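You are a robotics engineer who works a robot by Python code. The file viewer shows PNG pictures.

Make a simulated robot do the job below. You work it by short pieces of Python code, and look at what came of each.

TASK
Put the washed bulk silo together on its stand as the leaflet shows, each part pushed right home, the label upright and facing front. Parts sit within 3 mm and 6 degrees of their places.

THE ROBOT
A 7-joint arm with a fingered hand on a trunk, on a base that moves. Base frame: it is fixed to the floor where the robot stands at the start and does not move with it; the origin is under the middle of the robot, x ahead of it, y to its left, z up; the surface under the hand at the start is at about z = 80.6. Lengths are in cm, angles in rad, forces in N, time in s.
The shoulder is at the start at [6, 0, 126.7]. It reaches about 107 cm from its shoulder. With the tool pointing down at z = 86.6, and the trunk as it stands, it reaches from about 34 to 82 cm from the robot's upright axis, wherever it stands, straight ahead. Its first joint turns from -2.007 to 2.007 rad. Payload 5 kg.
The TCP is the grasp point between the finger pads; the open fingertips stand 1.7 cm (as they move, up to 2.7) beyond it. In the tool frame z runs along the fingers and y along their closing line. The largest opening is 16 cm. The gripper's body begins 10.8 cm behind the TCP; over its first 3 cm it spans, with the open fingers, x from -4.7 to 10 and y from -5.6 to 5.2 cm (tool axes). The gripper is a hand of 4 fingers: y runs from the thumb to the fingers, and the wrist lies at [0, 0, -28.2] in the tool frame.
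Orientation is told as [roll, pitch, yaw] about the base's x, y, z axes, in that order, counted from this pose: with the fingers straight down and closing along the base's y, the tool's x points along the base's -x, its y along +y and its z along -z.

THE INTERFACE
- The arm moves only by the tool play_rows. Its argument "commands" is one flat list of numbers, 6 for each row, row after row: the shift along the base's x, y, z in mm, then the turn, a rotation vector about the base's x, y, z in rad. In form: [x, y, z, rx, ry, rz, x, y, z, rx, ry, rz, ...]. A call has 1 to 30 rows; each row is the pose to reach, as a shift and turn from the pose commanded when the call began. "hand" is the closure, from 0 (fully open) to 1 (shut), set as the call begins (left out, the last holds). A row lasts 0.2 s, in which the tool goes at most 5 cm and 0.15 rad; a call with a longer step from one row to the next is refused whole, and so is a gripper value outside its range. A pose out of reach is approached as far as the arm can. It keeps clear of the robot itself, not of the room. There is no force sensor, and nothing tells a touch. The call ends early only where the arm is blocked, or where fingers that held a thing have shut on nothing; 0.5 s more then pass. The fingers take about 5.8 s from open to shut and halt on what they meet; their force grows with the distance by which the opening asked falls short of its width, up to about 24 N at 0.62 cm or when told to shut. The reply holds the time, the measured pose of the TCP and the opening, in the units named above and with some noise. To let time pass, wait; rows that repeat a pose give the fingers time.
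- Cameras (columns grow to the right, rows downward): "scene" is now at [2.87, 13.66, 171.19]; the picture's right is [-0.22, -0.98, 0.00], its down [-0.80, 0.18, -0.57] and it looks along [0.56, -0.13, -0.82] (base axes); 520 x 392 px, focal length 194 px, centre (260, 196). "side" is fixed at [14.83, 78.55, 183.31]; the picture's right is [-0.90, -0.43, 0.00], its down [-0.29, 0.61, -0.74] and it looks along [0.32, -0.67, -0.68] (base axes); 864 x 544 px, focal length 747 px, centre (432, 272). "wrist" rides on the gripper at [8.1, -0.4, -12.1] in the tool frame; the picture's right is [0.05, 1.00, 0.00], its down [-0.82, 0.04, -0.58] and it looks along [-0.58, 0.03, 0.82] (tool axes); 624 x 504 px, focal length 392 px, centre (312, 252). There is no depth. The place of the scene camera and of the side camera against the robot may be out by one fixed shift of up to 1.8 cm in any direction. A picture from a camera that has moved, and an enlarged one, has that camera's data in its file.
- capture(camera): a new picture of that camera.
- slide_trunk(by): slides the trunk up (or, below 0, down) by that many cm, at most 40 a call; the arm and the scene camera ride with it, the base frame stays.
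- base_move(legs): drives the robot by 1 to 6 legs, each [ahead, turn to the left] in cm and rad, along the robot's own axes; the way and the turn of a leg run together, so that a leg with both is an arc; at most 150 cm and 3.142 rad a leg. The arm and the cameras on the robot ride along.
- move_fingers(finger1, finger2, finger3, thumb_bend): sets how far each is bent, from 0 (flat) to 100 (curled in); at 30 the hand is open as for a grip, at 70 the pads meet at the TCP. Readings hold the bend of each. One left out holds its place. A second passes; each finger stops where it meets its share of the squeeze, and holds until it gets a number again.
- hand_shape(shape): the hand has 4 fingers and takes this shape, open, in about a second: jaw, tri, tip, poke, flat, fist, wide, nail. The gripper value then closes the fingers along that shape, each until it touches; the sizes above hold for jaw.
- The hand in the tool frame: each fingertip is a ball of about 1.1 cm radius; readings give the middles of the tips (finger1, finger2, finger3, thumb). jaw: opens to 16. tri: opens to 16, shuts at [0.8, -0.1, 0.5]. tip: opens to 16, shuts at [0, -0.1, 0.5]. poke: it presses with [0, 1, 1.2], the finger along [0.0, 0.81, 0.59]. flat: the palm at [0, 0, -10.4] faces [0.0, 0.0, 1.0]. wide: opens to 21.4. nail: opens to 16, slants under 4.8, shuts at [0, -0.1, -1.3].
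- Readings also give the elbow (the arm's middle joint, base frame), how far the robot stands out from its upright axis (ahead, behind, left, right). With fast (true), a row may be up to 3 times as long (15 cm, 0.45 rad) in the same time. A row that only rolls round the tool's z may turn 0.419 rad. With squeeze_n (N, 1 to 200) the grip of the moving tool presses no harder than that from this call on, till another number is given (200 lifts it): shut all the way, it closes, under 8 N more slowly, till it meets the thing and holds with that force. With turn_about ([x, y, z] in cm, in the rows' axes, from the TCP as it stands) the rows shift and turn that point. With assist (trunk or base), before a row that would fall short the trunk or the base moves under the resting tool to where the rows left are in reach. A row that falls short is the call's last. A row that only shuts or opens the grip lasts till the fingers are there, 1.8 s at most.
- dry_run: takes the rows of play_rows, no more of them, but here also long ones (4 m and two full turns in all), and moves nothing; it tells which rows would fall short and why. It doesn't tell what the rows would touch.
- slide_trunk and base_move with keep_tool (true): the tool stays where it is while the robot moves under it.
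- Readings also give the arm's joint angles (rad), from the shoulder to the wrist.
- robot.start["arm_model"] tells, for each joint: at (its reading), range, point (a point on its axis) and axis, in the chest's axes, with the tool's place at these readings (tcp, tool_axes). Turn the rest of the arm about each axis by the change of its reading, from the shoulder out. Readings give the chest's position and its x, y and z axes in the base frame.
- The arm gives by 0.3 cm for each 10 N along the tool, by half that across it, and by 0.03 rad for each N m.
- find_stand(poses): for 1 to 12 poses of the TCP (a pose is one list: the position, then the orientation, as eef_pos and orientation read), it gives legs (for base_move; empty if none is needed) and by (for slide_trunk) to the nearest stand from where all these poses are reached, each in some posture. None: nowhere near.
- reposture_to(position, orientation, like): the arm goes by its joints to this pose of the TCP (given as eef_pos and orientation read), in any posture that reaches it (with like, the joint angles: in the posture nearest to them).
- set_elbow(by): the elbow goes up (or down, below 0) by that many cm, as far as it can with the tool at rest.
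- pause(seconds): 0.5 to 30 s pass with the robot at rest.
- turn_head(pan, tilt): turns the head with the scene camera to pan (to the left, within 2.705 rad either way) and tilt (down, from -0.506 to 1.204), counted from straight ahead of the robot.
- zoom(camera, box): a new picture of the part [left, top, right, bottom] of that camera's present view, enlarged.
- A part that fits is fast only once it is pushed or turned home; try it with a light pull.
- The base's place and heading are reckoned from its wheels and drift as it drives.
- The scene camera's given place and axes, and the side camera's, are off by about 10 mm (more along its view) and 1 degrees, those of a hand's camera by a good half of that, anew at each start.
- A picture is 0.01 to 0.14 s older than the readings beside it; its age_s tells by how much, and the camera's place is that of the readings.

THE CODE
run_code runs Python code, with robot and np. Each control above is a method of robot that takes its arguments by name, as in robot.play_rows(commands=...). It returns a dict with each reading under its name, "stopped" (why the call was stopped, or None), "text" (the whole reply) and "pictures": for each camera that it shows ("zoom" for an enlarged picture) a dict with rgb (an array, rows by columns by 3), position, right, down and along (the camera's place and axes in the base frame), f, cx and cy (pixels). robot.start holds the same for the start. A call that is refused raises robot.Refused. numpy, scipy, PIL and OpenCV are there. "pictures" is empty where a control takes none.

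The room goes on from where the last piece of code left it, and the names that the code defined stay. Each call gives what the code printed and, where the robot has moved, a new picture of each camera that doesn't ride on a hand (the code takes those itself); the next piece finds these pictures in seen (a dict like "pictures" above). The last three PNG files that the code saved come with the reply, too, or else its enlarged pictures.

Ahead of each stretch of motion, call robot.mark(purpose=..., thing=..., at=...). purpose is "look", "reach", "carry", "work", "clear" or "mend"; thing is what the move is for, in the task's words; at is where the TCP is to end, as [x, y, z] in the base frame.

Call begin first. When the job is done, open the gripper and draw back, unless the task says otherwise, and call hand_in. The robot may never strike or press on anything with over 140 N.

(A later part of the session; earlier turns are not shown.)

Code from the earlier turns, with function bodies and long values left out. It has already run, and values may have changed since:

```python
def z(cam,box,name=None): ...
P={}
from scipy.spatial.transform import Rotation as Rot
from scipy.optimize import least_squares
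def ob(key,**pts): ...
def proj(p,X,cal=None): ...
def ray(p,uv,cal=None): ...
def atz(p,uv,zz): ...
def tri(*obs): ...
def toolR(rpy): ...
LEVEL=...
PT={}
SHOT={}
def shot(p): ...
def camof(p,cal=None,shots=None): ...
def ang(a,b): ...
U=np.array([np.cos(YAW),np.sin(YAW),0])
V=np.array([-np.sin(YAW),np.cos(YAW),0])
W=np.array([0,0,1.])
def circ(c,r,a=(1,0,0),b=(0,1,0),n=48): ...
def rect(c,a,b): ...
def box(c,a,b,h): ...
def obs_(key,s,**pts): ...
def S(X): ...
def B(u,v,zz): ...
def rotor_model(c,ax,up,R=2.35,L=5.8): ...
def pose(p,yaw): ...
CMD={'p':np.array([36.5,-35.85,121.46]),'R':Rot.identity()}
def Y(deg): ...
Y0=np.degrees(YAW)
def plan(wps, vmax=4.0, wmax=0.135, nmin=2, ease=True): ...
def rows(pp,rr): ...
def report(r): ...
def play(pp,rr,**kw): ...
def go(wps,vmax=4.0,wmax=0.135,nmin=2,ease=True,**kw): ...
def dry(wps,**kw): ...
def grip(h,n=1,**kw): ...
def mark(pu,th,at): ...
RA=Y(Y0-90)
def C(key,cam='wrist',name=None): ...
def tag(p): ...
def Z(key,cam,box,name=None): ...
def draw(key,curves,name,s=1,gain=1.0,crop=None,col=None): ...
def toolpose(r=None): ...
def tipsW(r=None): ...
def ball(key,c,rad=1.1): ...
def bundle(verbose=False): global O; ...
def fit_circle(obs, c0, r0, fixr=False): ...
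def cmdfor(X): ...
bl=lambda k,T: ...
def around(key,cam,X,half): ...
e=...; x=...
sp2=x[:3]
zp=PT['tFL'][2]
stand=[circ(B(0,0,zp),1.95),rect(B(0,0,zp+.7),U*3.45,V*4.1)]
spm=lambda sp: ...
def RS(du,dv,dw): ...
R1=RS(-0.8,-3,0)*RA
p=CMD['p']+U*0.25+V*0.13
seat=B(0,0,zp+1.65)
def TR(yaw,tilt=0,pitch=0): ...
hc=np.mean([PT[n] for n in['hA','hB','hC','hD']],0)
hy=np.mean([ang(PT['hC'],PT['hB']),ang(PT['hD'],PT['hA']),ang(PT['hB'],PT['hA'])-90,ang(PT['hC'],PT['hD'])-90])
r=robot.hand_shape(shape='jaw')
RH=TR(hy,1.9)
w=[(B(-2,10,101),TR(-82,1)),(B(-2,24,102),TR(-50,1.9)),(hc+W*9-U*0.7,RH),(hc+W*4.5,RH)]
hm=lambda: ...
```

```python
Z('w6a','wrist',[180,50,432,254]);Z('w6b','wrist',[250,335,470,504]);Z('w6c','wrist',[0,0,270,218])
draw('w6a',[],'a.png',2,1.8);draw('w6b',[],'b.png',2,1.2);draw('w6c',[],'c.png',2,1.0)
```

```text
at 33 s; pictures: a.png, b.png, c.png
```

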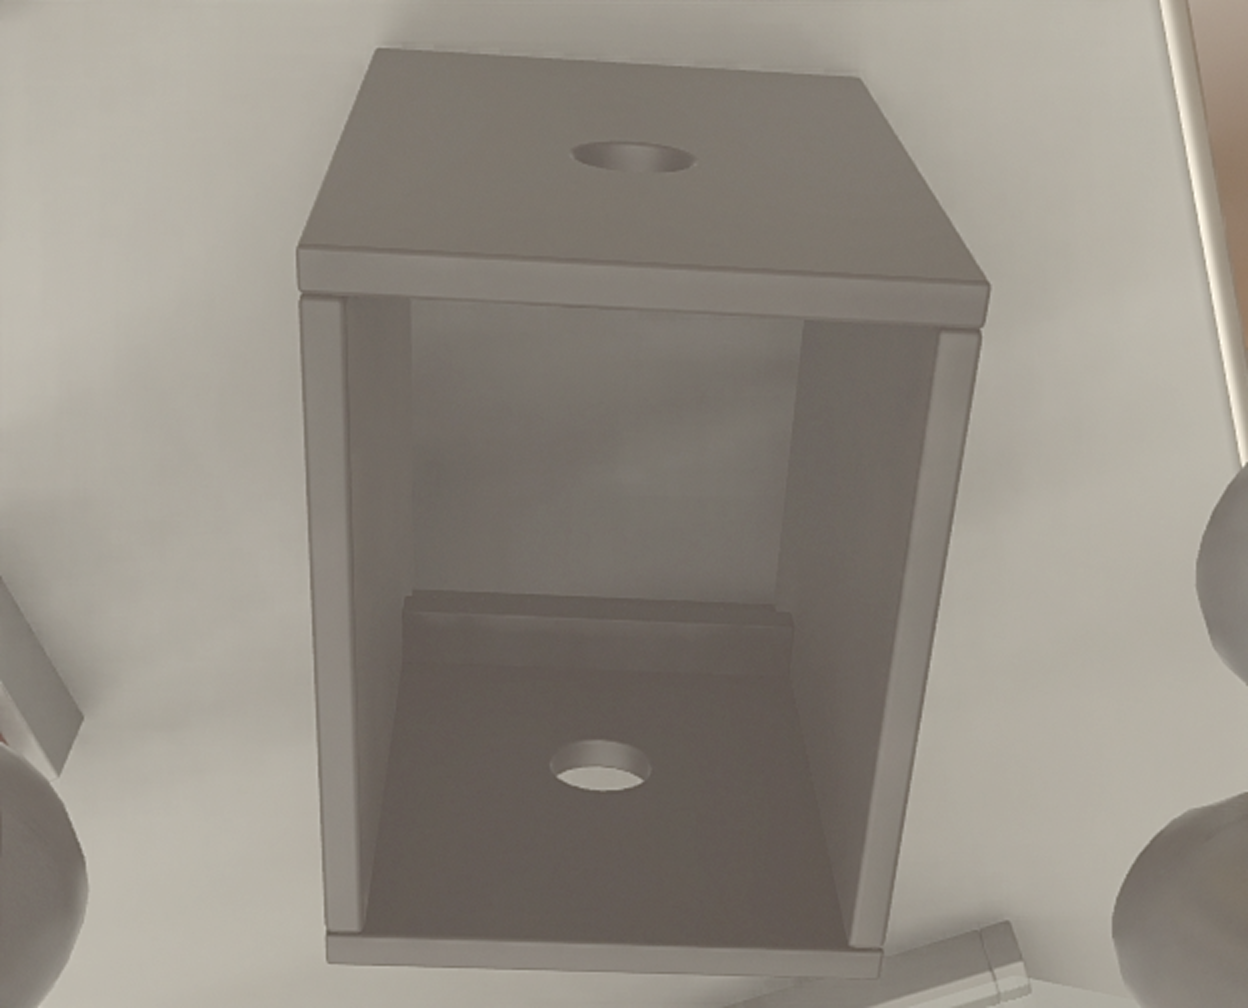

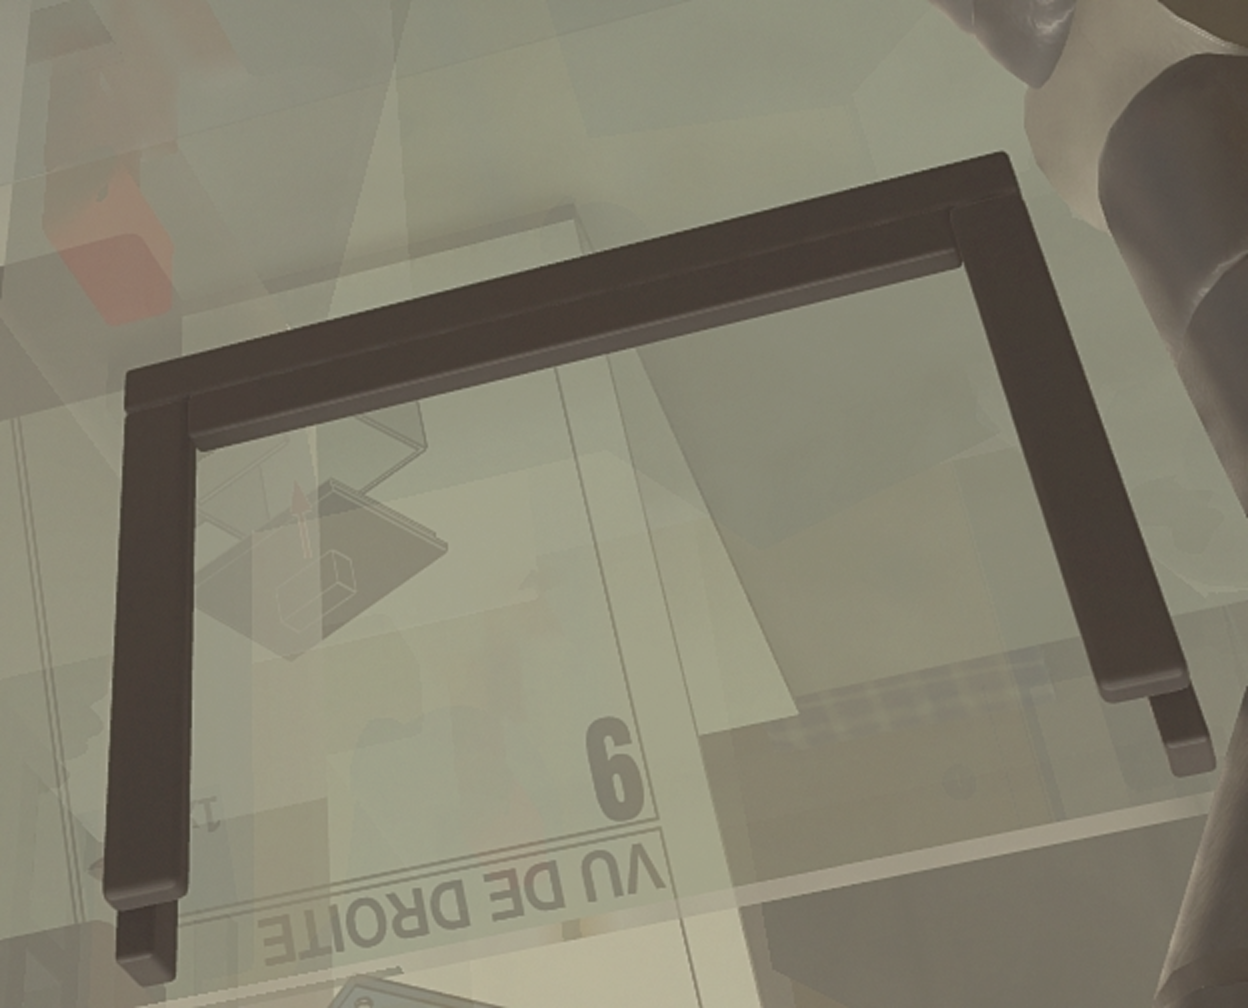

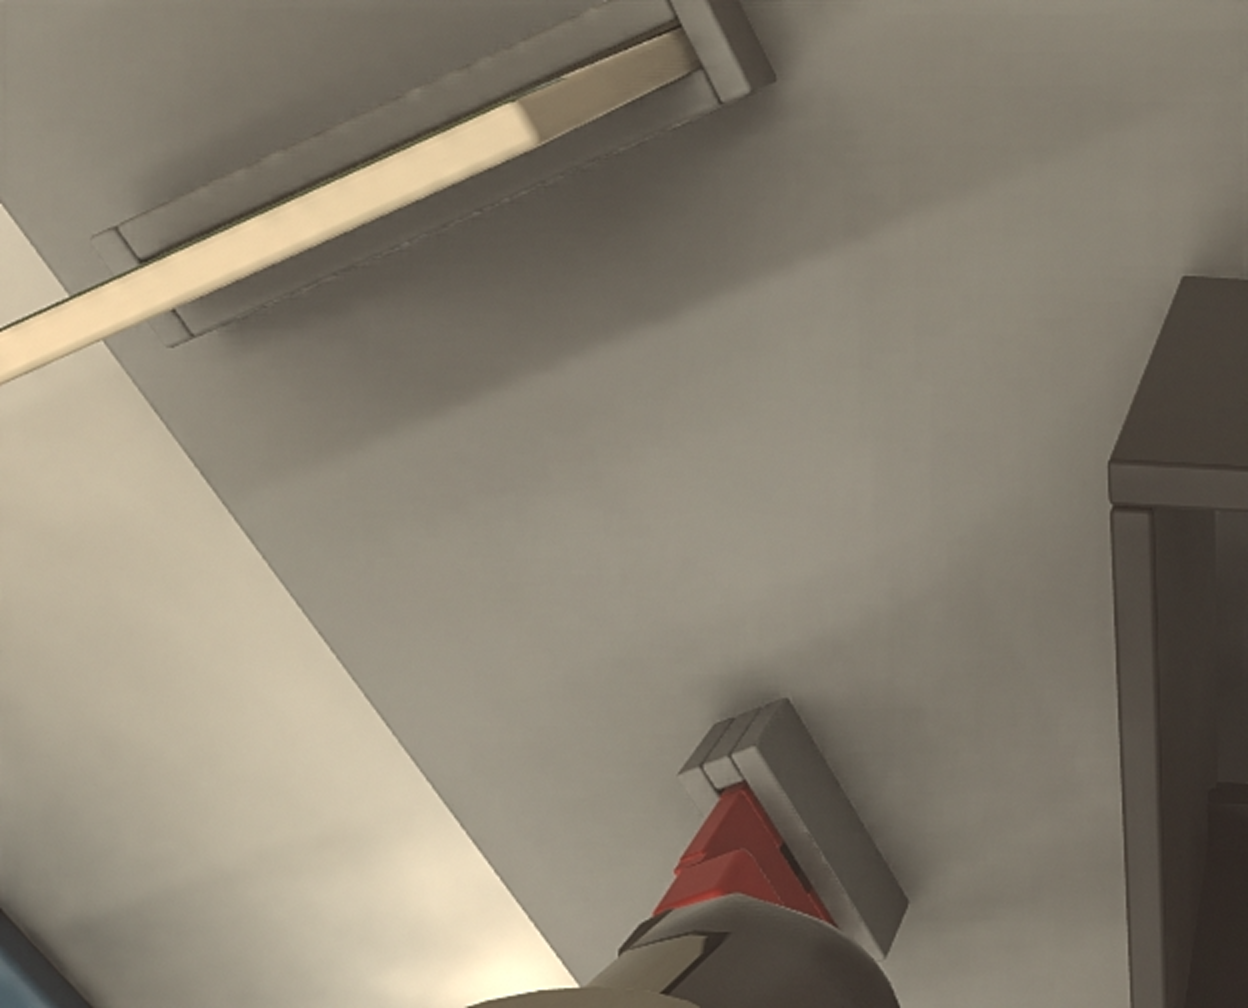

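```python
obs_('w6a',2,hC=(296,245),hD=(992,285),hA=(881,979),hB=(326,964),hCb=(375,47),hDb=(861,77))
obs_('w6b',2,uR=(125,372),uL=(1005,150))
obs_('w6c',2,labL=(515,97))
obs_('s6',1.4,hA=(454,417),hB=(728,327),hC=(823,593),hD=(536,689))
obs_('w5',2,fFL=(432,200),fBL=(827,218),fBR=(756,565),fFR=(463,565),tFL=(373,121),tBL=(1017,156),bBL=(898,21),stone=(1187,342),mRFR=(346,899),lFR=(666,864),mbF=(489,930),mbB=(689,923))
LEVEL[0]+=['hCb','hDb']
bundle()
for n in ['hA','hB','hC','hD','hCb','hDb','uL','uR','labL','labR','oFL','oFR','oBL','oBR']:print(n,S(PT[n]))
hc=np.mean([PT[n] for n in['hA','hB','hC','hD']],0)
hy=np.mean([ang(PT['hC'],PT['hB']),ang(PT['hD'],PT['hA']),ang(PT['hB'],PT['hA'])-90,ang(PT['hC'],PT['hD'])-90])
hx_=np.array([np.cos(np.radians(hy)),np.sin(np.radians(hy)),0]);hy_=np.cross(W,hx_)
H=lambda X:np.array([(X-hc)@hx_,(X-hc)@hy_,X[2]-hc[2]])
def onplane(k,uv,X0,n):
    o,d=ray(k,uv);return o+d*((X0-o)@n)/(d@n)
print(S(hc),hy,[H(PT[n]) for n in['hA','hB','hC','hD','hCb','hDb']])
print('inner',[H(atz('w6a',np.array(uv)/2,hc[2])) for uv in[(346,296),(940,328),(849,944),(364,932)]])
print('hole',[H(onplane('w6a',np.array(uv)/2,PT['hC'],hx_)) for uv in[(571,153),(696,161),(634,141),(634,174)]])
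print('hole',[H(onplane('s_hous',uv,PT['hC'],hx_)) for uv in[(385,383),(431,371),(406,362),(410,393)]])
print('hole far',[H(onplane('w6a',np.array(uv)/2,hc+hx_*3.1,hx_)) for uv in[(550,764),(652,767),(601,739),(601,791)]])
print('ledge',[H(onplane('w6a',np.array(uv)/2,hc+hx_*3.1,hx_)) for uv in[(600,667)]])
```

```text
rms 0.7705814971471859 O [55.43 -1.07  0.  ] plate z 88.83817593892456 mat z 80.49738322650086 yaw -18.893393883465315 -18.841366552474625
side [-1.29  0.61  0.36] [ 0.02 -0.11 -0.04]
scene [-0.61 -0.48  0.26] [0.39 0.76 0.  ]
wrist [ 0.12 -0.1   0.07] [-0.57  0.66 -0.11]
  s15 [ 0. -0.  0.] [ 0.01 -0.    0.  ]
  w0 [ 0.03  0.01 -0.03] [0.02 0.06 0.02]
  w15 [-0.03  0.09  0.02] [-0.08 -0.01 -0.05]
  w17 [ 0.05 -0.02 -0.04] [-0.06  0.03  0.02]
  w2 [ 0.05  0.   -0.01] [0.04 0.04 0.05]
  w20 [-0.02 -0.05  0.05] [ 0.02 -0.02 -0.05]
  w4 [-0.07 -0.03  0.02] [ 0.01 -0.05 -0.  ]
  res s_stand fFL [-2.48  0.81]
  res c_stand fFR [-2.73 -1.17]
  res c_left hCb [2.81 0.76]
  res c_hand f3_0 [-0.06  2.66]
hA [ 4.53 31.08 89.14]
hB [ 2.33 25.73 89.15]
hC [-4.25 28.52 89.16]
hD [-1.98 33.84 89.15]
hCb [-4.25 28.53 80.52]
hDb [-2.   33.84 80.53]
uL [ 7.73 32.77 94.13]
uR [ 7.8  25.12 94.09]
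labL [-8.39 24.41 86.73]
labR [-8.41 17.47 86.76]
oFL [ 8.53 34.94 98.82]
oFR [ 8.62 22.98 98.73]
oBL [18.5  34.99 98.81]
oBR [18.47 22.97 98.84]
[ 0.16 29.79 89.15] -41.747398542750325 [array([ 3.53,  2.88, -0.01]), array([ 3.58, -2.9 ,  0.  ]), array([-3.57, -2.89,  0.01]), array([-3.54,  2.9 , -0.01]), array([-3.58, -2.87, -8.63]), array([-3.55,  2.89, -8.62])]
inner [array([-3.18, -2.49,  0.  ]), array([-3.17,  2.51,  0.  ]), array([3.16, 2.5 , 0.  ]), array([ 3.18, -2.5 ,  0.  ])]
hole [array([-3.57, -0.61, -3.83]), array([-3.57,  0.63, -3.79]), array([-3.57,  0.04, -4.52]), array([-3.57, -0.01, -3.11])]
hole [array([-3.57,  0.61, -3.73]), array([-3.57, -0.57, -3.87]), array([-3.57, -0.01, -3.15]), array([-3.57,  0.06, -4.5 ])]
hole far [array([ 3.1 , -0.61, -3.52]), array([ 3.1 ,  0.59, -3.53]), array([ 3.1 ,  0.  , -4.18]), array([ 3.1 , -0.02, -2.92])]
ledge [array([ 3.1 ,  0.03, -6.13])]
at 33 s; pictures: none, as the robot has not moved
```

```python
RH=TR(hy,1.7)
go([(hc-W*1.0,RH)],vmax=2.2,hand=0.56)
grip(1.0,n=1,squeeze_n=14)
C('w7');around('s7','side',hc,80)
def housm(c,R):
    # c: top centre; R: columns long axis, short axis, up
    a,b,u=R.T
    return box(c,a*3.57,b*2.9,-u*8.63)
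Rh0=np.array([hx_,hy_,W]).T
draw('w7',housm(hc,Rh0),'a.png',2,1.5,col=(255,0,0));draw('s7',housm(hc,Rh0),'b.png',1.4,1.3,col=(255,0,0))
```

```text
stop None | S [ 0.15 29.8  88.16] err(S) [-0.    0.01  0.01] rot err deg [-0.22  0.16 -0.02] open 6.97 t 34.0
   tips [[2.97, 4.61, 0.58], [-0.07, 4.62, 0.57], [-2.97, 4.48, 0.61], [-0.06, -4.7, 0.39]] bend [52.0, 52.0, 53.0, 53.0] q [-0.117, 1.105, 0.487, 1.375, -0.853, 0.92, -0.286] chest [-0.0, 0.07, 126.69]
stop None | S [ 0.13 29.73 88.15] err(S) [-0.03 -0.06 -0.  ] rot err deg [-0.25  0.1   0.09] open 5.25 t 35.5
   tips [[2.98, 3.76, 0.7], [-0.01, 3.75, 0.76], [-3.01, 3.68, 0.57], [0.09, -3.93, 0.41]] bend [57.0, 57.0, 57.0, 57.0] q [-0.115, 1.103, 0.487, 1.377, -0.853, 0.916, -0.286] chest [-0.0, 0.06, 126.69]
at 36 s; pictures: scene, side, a.png, b.png
```

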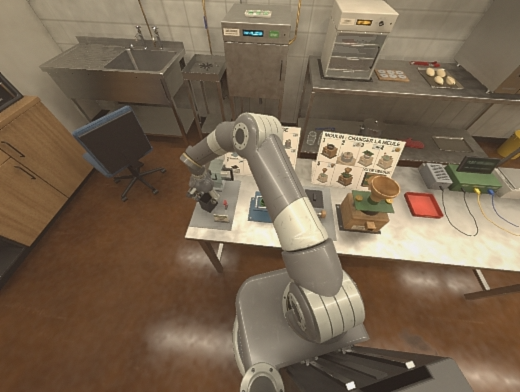

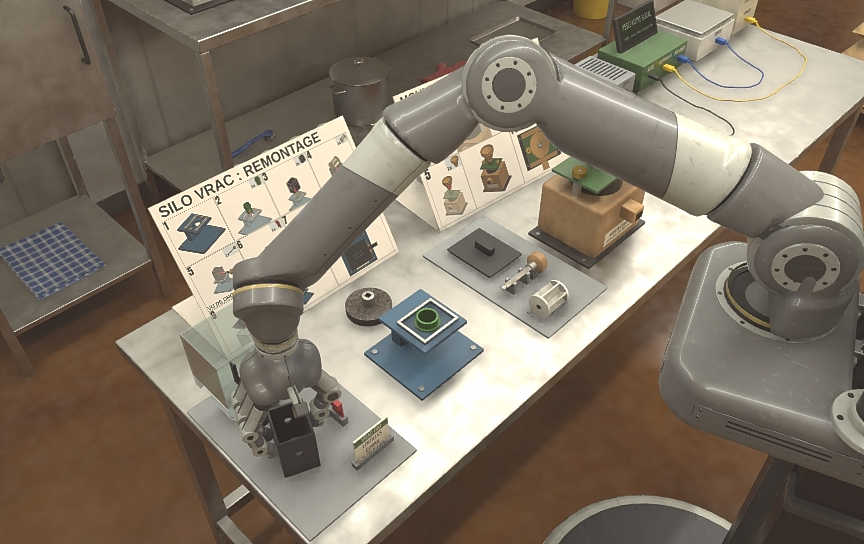

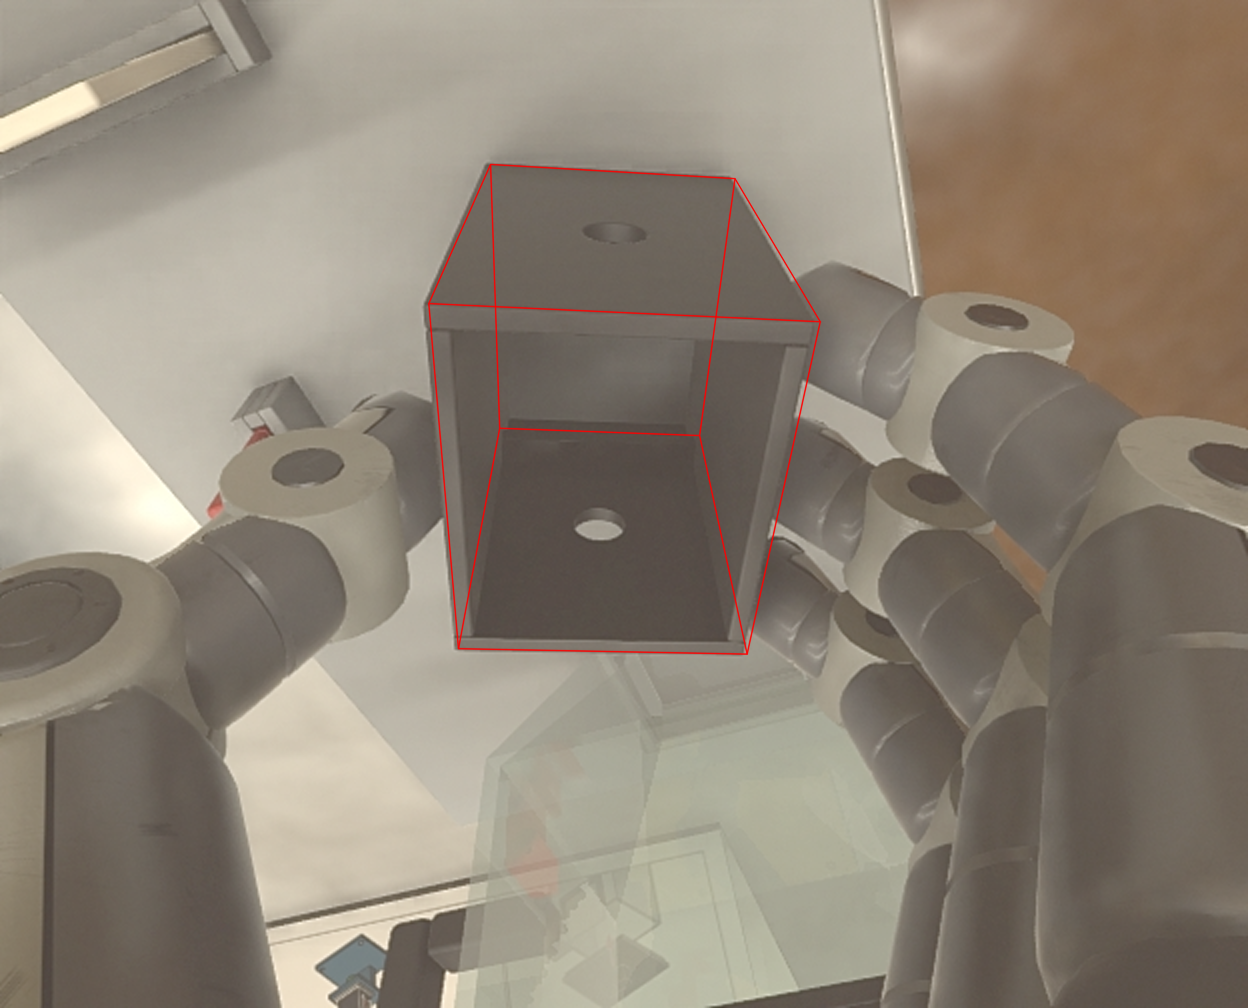

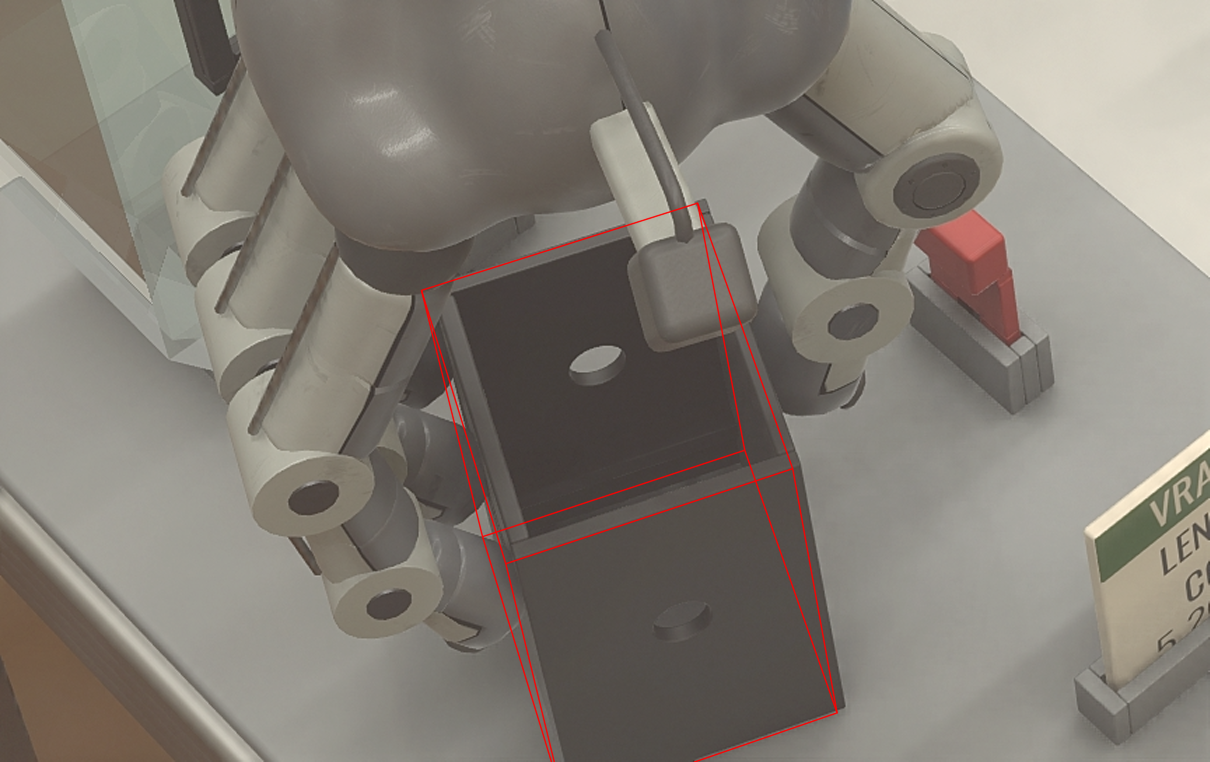

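```python
zp=PT['tFL'][2]
RB=TR(Y0+90,1.7)
mark('carry','housing',B(0,0,zp+7.6))
p=CMD['p']
w=[(p+W*3,RH),(B(-2,26,97),TR(-32,1.7)),(B(-2,12,102),TR(20,1.7)),(B(0,0.5,101.5),TR(65,1.7)),(B(0,0,zp+7.63+1.5),RB)]
dry(w)
go(w,vmax=3.5)
C('w8');around('s8','side',B(0,0,93),72);around('c8','scene',B(0,0,93),43)
Rst=np.array([V,-U,W]).T
stand=[rect(B(0,0,zp+.7),U*3.5,V*4.15)]
hm=housm(CMD['p']+W,Rst)
draw('w8',hm+stand,'a.png',2,1.5,col=(255,0,0));draw('s8',hm+stand,'b.png',1.5,1.5,col=(255,0,0));draw('c8',hm+stand,'c.png',2,1.5,col=(255,0,0))
```

```text
19 every row is in reach
fingertips at the last pose, as now bent (base frame): [[51.0, -2.7, 97.3], [52.0, 0.1, 97.3], [52.9, 3.0, 97.4], [59.2, -2.3, 97.4]]
stop None | S [ 0.06  0.01 97.86] err(S) [ 0.06  0.01 -0.11] rot err deg [ 0.   -0.27  0.06] open 5.25 t 40.0
   tips [[2.98, 3.76, 0.7], [0.03, 3.61, 0.57], [-3.01, 3.68, 0.57], [0.09, -3.93, 0.41]] bend [57.0, 57.0, 57.0, 57.0] q [0.719, 0.812, 0.871, 1.955, -1.1, 0.958, -2.431] chest [0.01, 0.07, 126.65]
at 40 s; pictures: scene, side, a.png, b.png, c.png
```

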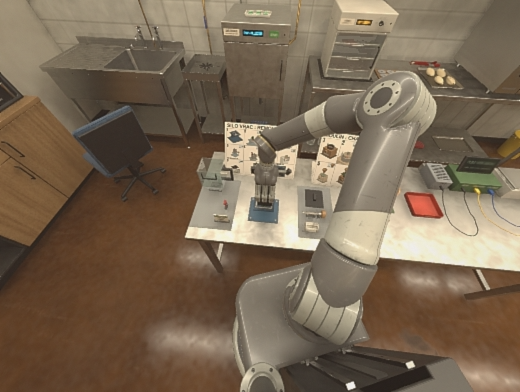

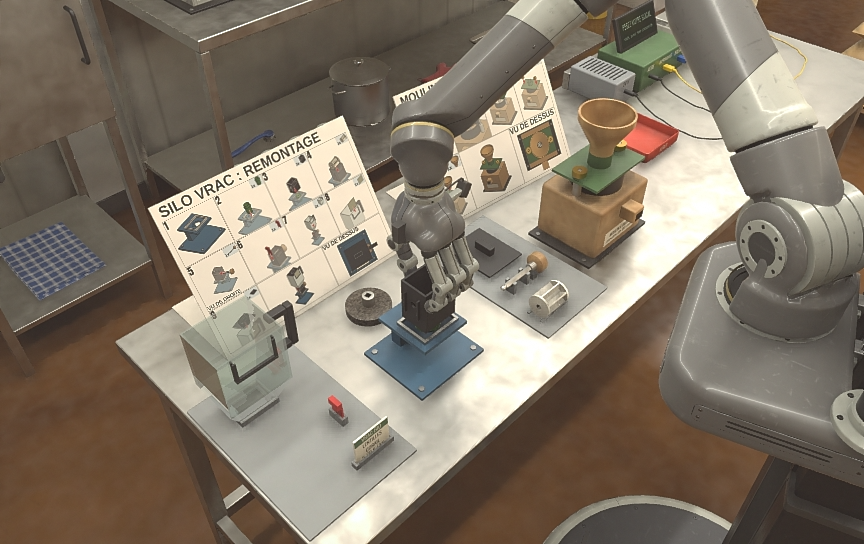

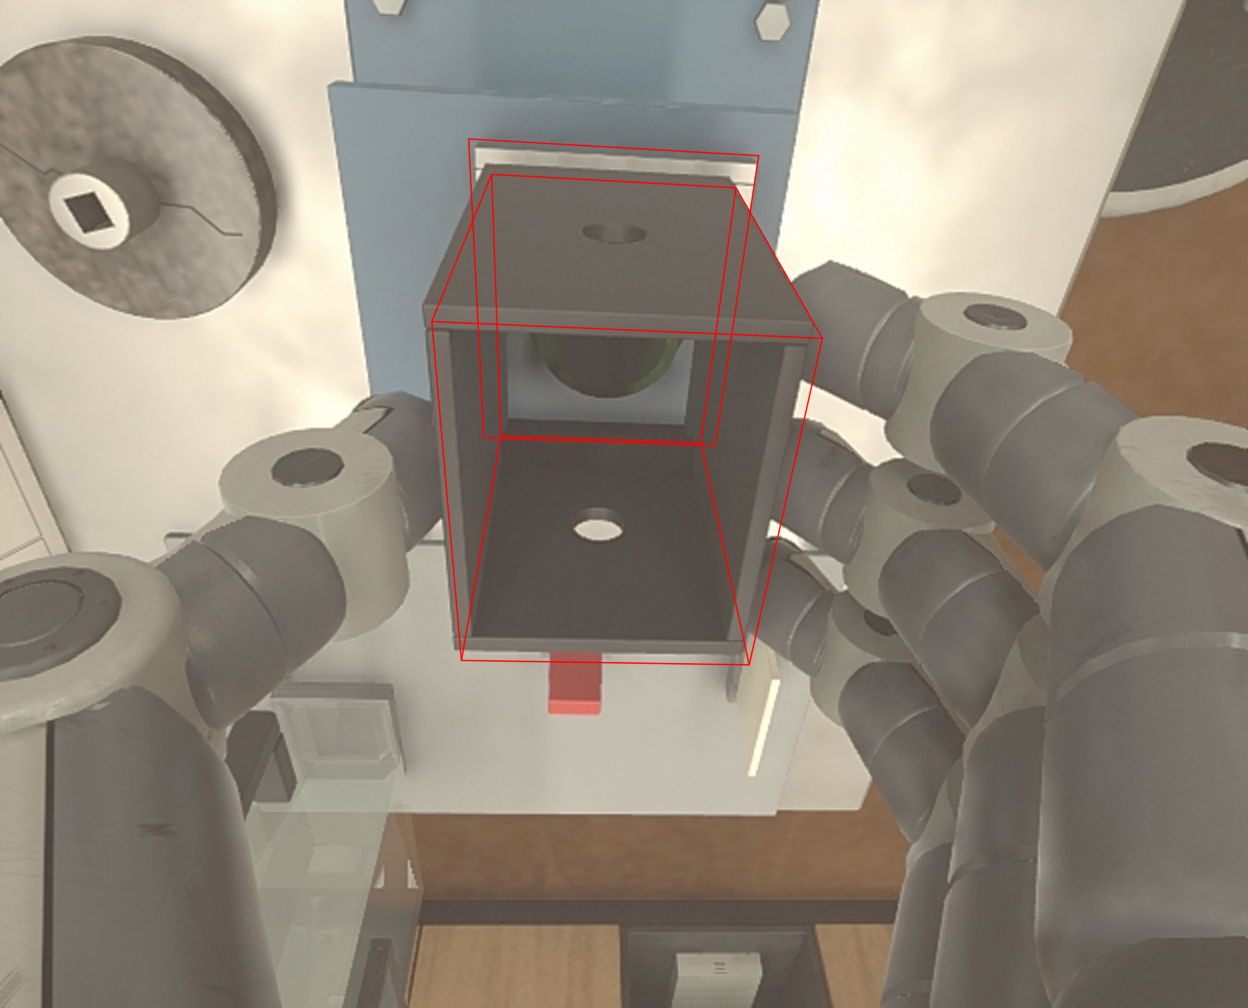

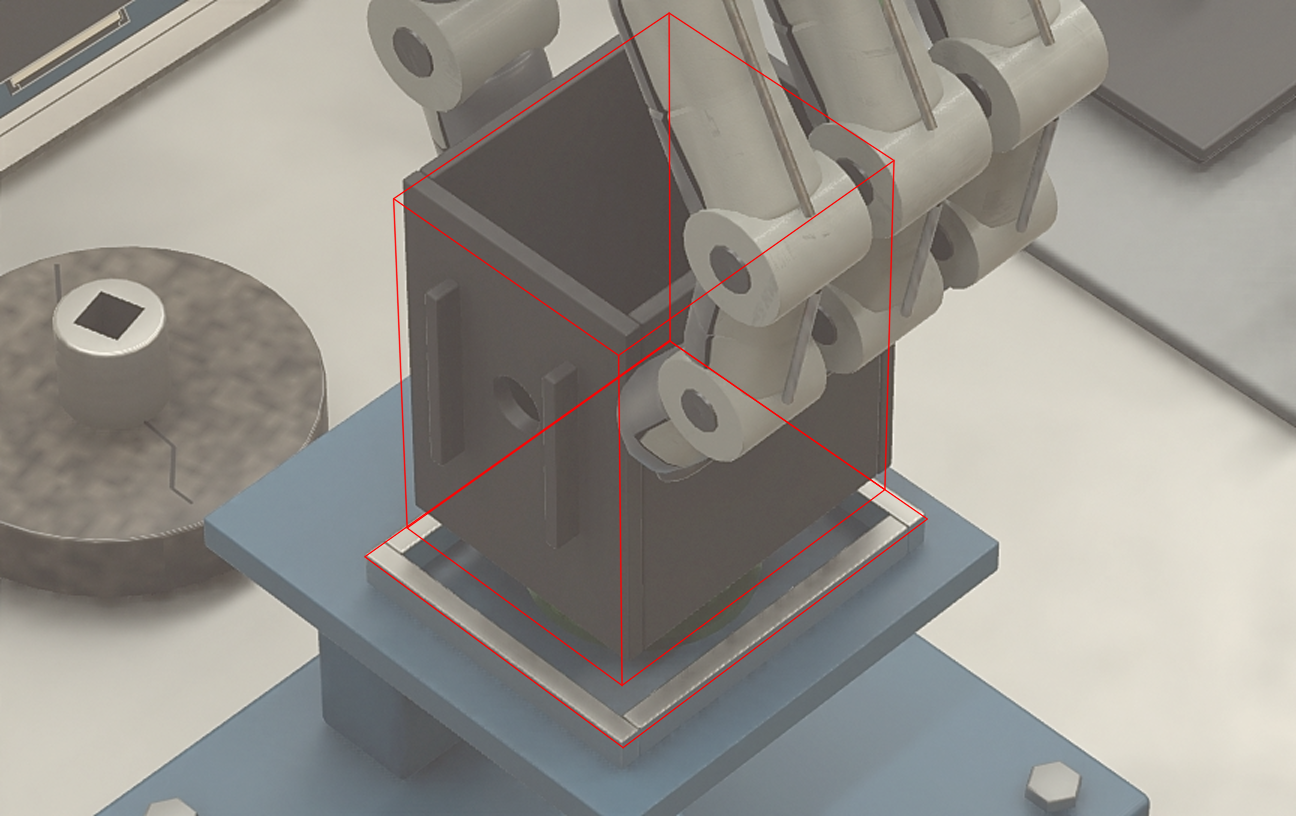

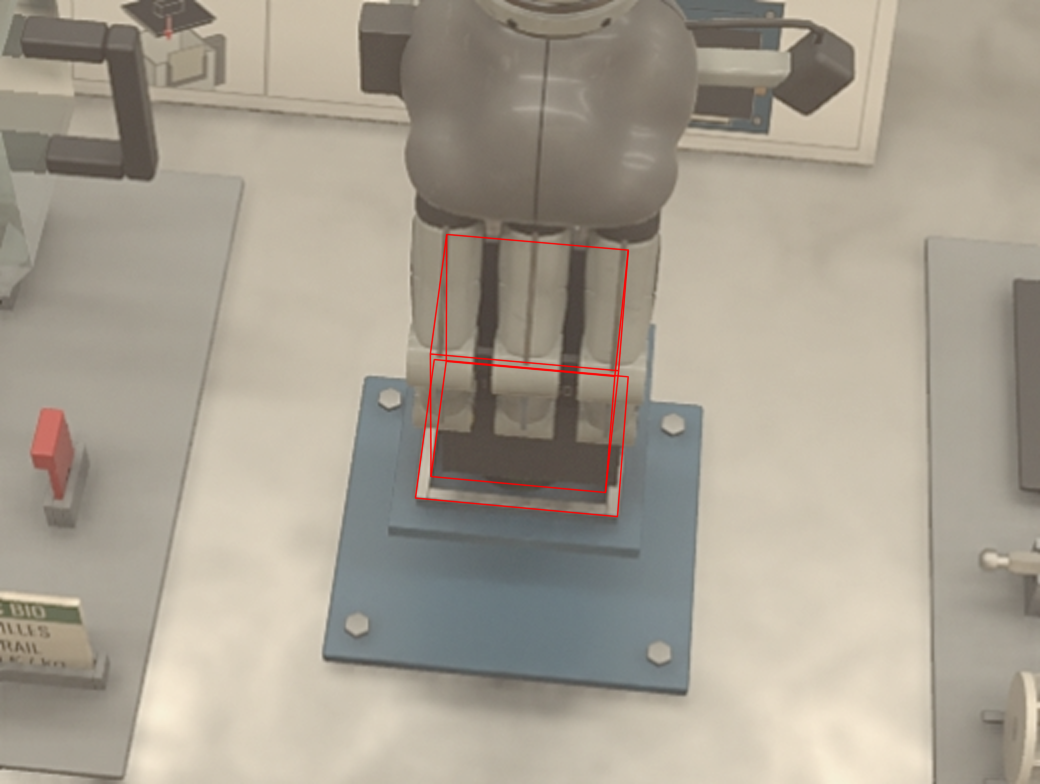

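```python
def localize(obs,sig=(.25,.006)):
    # obs: list of (key,name or X,uv) of one wrist shot
    s=P[obs[0][0]]['shot']
    def res(x):
        SHOT[s]=x
        return np.r_[np.concatenate([proj(k,PT[n] if isinstance(n,str) else n)-uv for k,n,uv in obs])/0.6,x[:3]/sig[0],x[3:]/sig[1]]
    so=least_squares(res,np.zeros(6));SHOT[s]=so.x
    print('loc',so.x[:3],np.degrees(so.x[3:]),'max px',np.abs(so.fun[:-6]).max()*.6)
def fitpose(obs,c0,R0_):
    # obs: list of (key,model point,uv)
    def res(x):
        R=RS(*x[3:]).as_matrix()@R0_
        return np.r_[np.concatenate([proj(k,c0+x[:3]+R@np.array(m,float))-uv for k,m,uv in obs]),x[3:]*0.1]
    so=least_squares(res,np.zeros(6));c=c0+so.x[:3];R=RS(*so.x[3:]).as_matrix()@R0_
    print('pose S',S(c),'rot(u,v,w) deg',so.x[3:],'res',so.fun[:-3].round(1));return c,R,so.x[3:]
A=lambda uv,s:np.array(uv,float)/s
localize([('w8',n,A(uv,2)) for n,uv in dict(stone=(89,212),bFR=(773,23),tBR=(328,86),fBR=(473,147),fFR=(758,163)).items()])
hcur,Rcur,rv=fitpose([('w8',(-3.57,-2.9,0),A((423,304),2)),('w8',(-3.57,2.9,0),A((815,322),2)),('w8',(3.57,-2.9,0),A((455,650),2)),('w8',(3.57,2.9,0),A((744,655),2)),('w8',(-3.57,-2.9,-8.63),A((485,164),2)),('w8',(-3.57,2.9,-8.63),A((732,178),2)),
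 ('s8',(3.57,-2.9,0),A((402,180),1.5)),('s8',(3.57,2.9,0),A((628,336),1.5)),('s8',(3.57,-2.9,-8.63),A((415,505),1.5)),('s8',(3.57,2.9,-8.63),A((630,662),1.5)),('s8',(-3.57,2.9,-8.63),A((892,466),1.5))],CMD['p']+W,Rst)
print('bottom',S(hcur+Rcur@np.array([0,0,-8.63])))
```

```text
loc [ 0.   -0.02 -0.24] [ 0.14 -0.12 -0.17] max px 0.5762951267438723
pose S [ 0.18 -0.4  99.09] rot(u,v,w) deg [-0.27 -0.39  0.05] res [-0.7  0.8  0.5  0.4 -0.4  0.4 -0.1 -0.  -0.3 -0.7 -0.7 -0.9  0.6 -1.  -0.  -0.1  0.3  0.4  0.2  0.9 -0.   0.9]
bottom [ 0.23 -0.45 90.46]
at 40 s; pictures: none, as the robot has not moved
```

```python
def correct(cur,Rcur,goal,Rgoal,rot=True):
    D=Rot.from_matrix(Rgoal@Rcur.T) if rot else Rot.identity()
    return goal+D.apply(CMD['p']-cur),D*CMD['R']
pg,Rg=correct(hcur,Rcur,B(0,0,zp+8.63+0.9),Rst)
go([(pg,Rg)],vmax=0.6)
C('w9');around('s9','side',B(0,0,93),72)
hm=housm(B(0,0,zp+8.63+0.9),Rst)
draw('s9',hm+stand,'b.png',1.5,1.5,col=(255,0,0));Z('w9a','wrist',[200,40,410,210]);draw('w9a',[],'a.png',2,1.3)
```

```text
stop None | S [-0.14  0.35 97.16] err(S) [ 0.04 -0.06 -0.09] rot err deg [-0.21 -0.02  0.06] open 5.25 t 40.8
   tips [[2.98, 3.76, 0.7], [0.03, 3.61, 0.57], [-3.01, 3.68, 0.57], [0.09, -3.93, 0.41]] bend [57.0, 57.0, 57.0, 57.0] q [0.705, 0.829, 0.862, 1.948, -1.101, 0.958, -2.423] chest [0.01, 0.05, 126.65]
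at 41 s; pictures: scene, side, b.png, a.png
```

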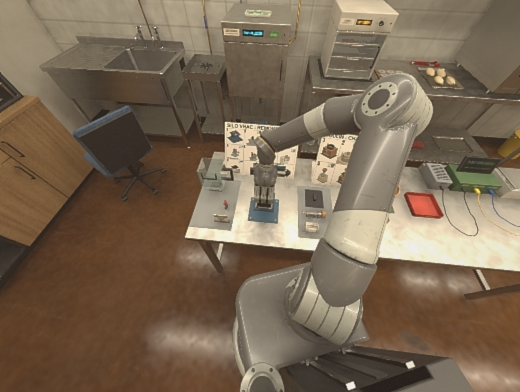

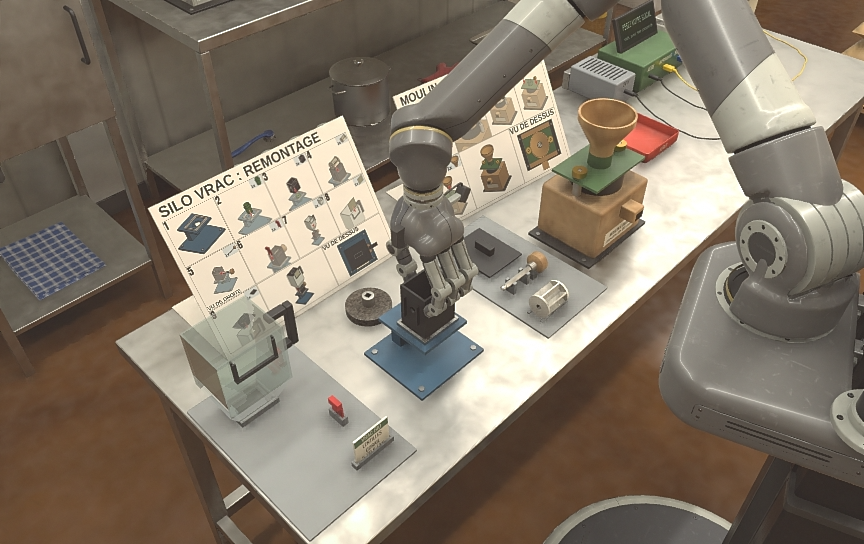

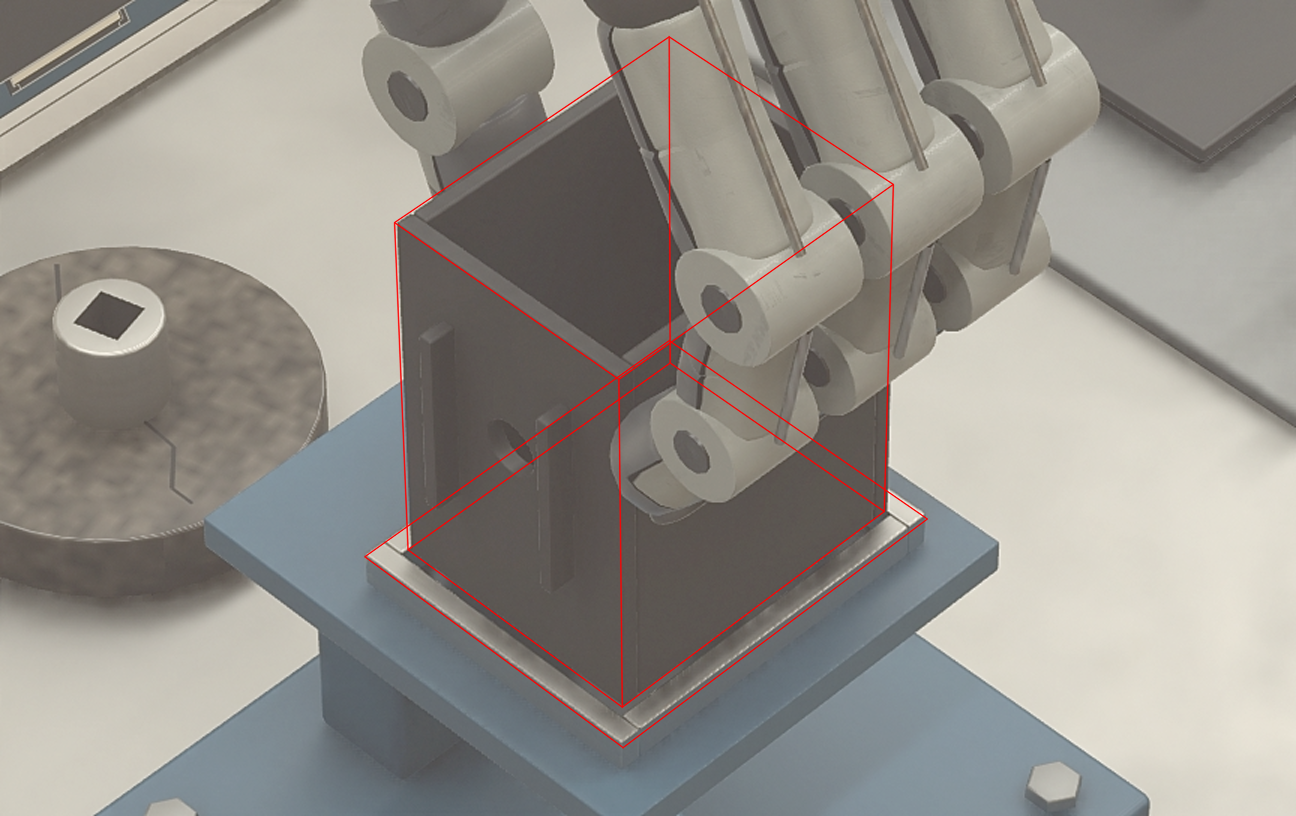

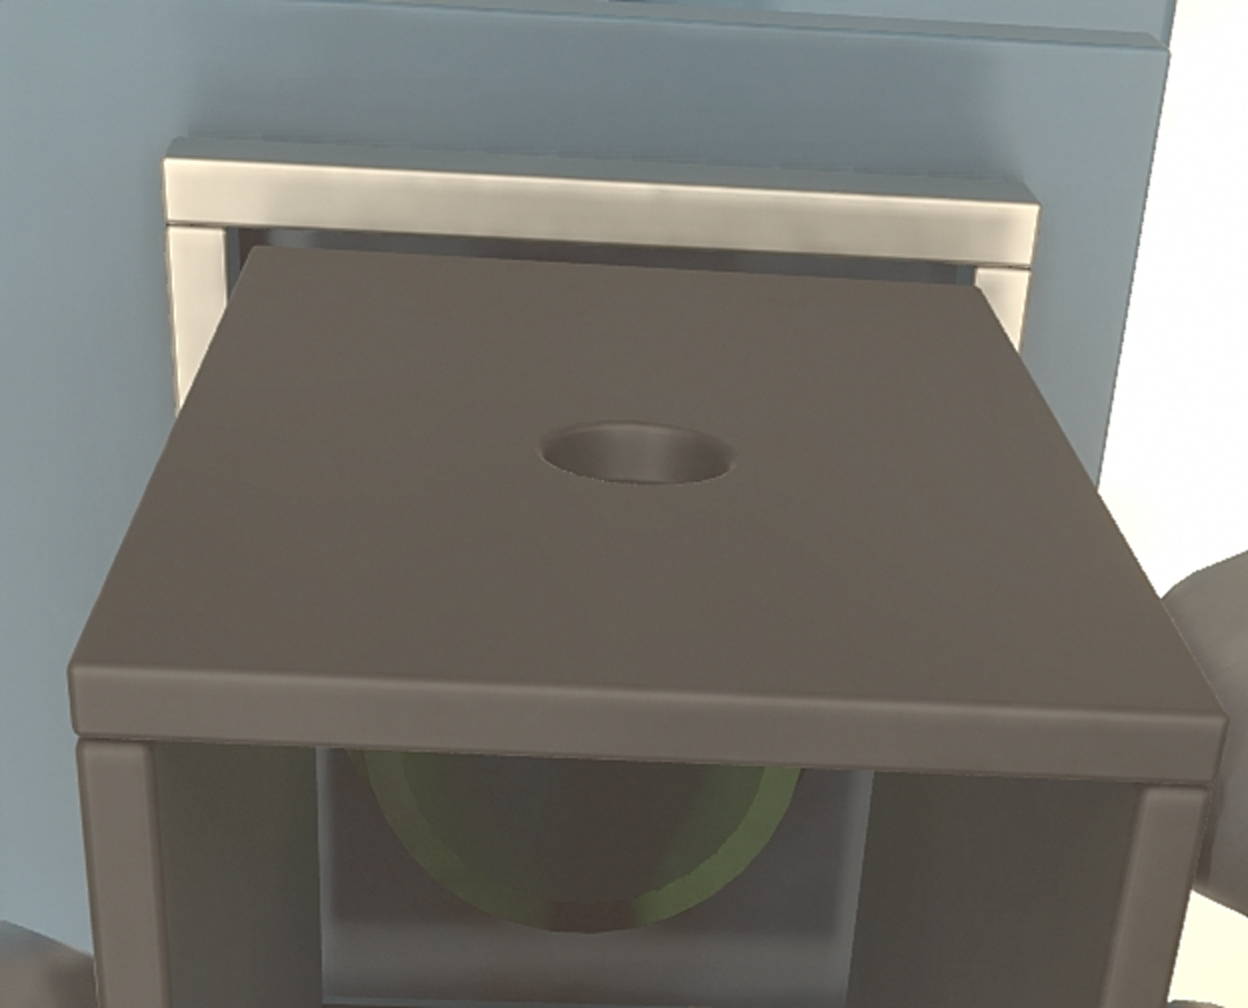

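```python
p=CMD['p']+U*0.1-V*0.02
mark('work','housing',p-W*1.15)
go([(p-W*0.08,None),(p-W*1.15,None)],vmax=0.4)
C('w9');around('s9','side',B(0,0,93),72)
hm=housm(B(0,0,zp+8.63),Rst)
draw('s9',hm+stand,'b.png',1.5,1.5,col=(255,0,0));draw('w9',hm,'a.png',2,1.3,col=(255,0,0))
```

```text
stop None | S [ 0.08  0.3  96.22] err(S) [ 0.16 -0.09  0.12] rot err deg [-0.15 -0.08  0.12] open 5.25 t 42.2
   tips [[2.98, 3.76, 0.7], [0.03, 3.61, 0.57], [-3.01, 3.68, 0.57], [0.09, -3.93, 0.41]] bend [57.0, 57.0, 57.0, 57.0] q [0.703, 0.853, 0.86, 1.944, -1.133, 0.951, -2.4] chest [-0.03, 0.01, 126.67]
at 42 s; pictures: scene, side, b.png, a.png
```

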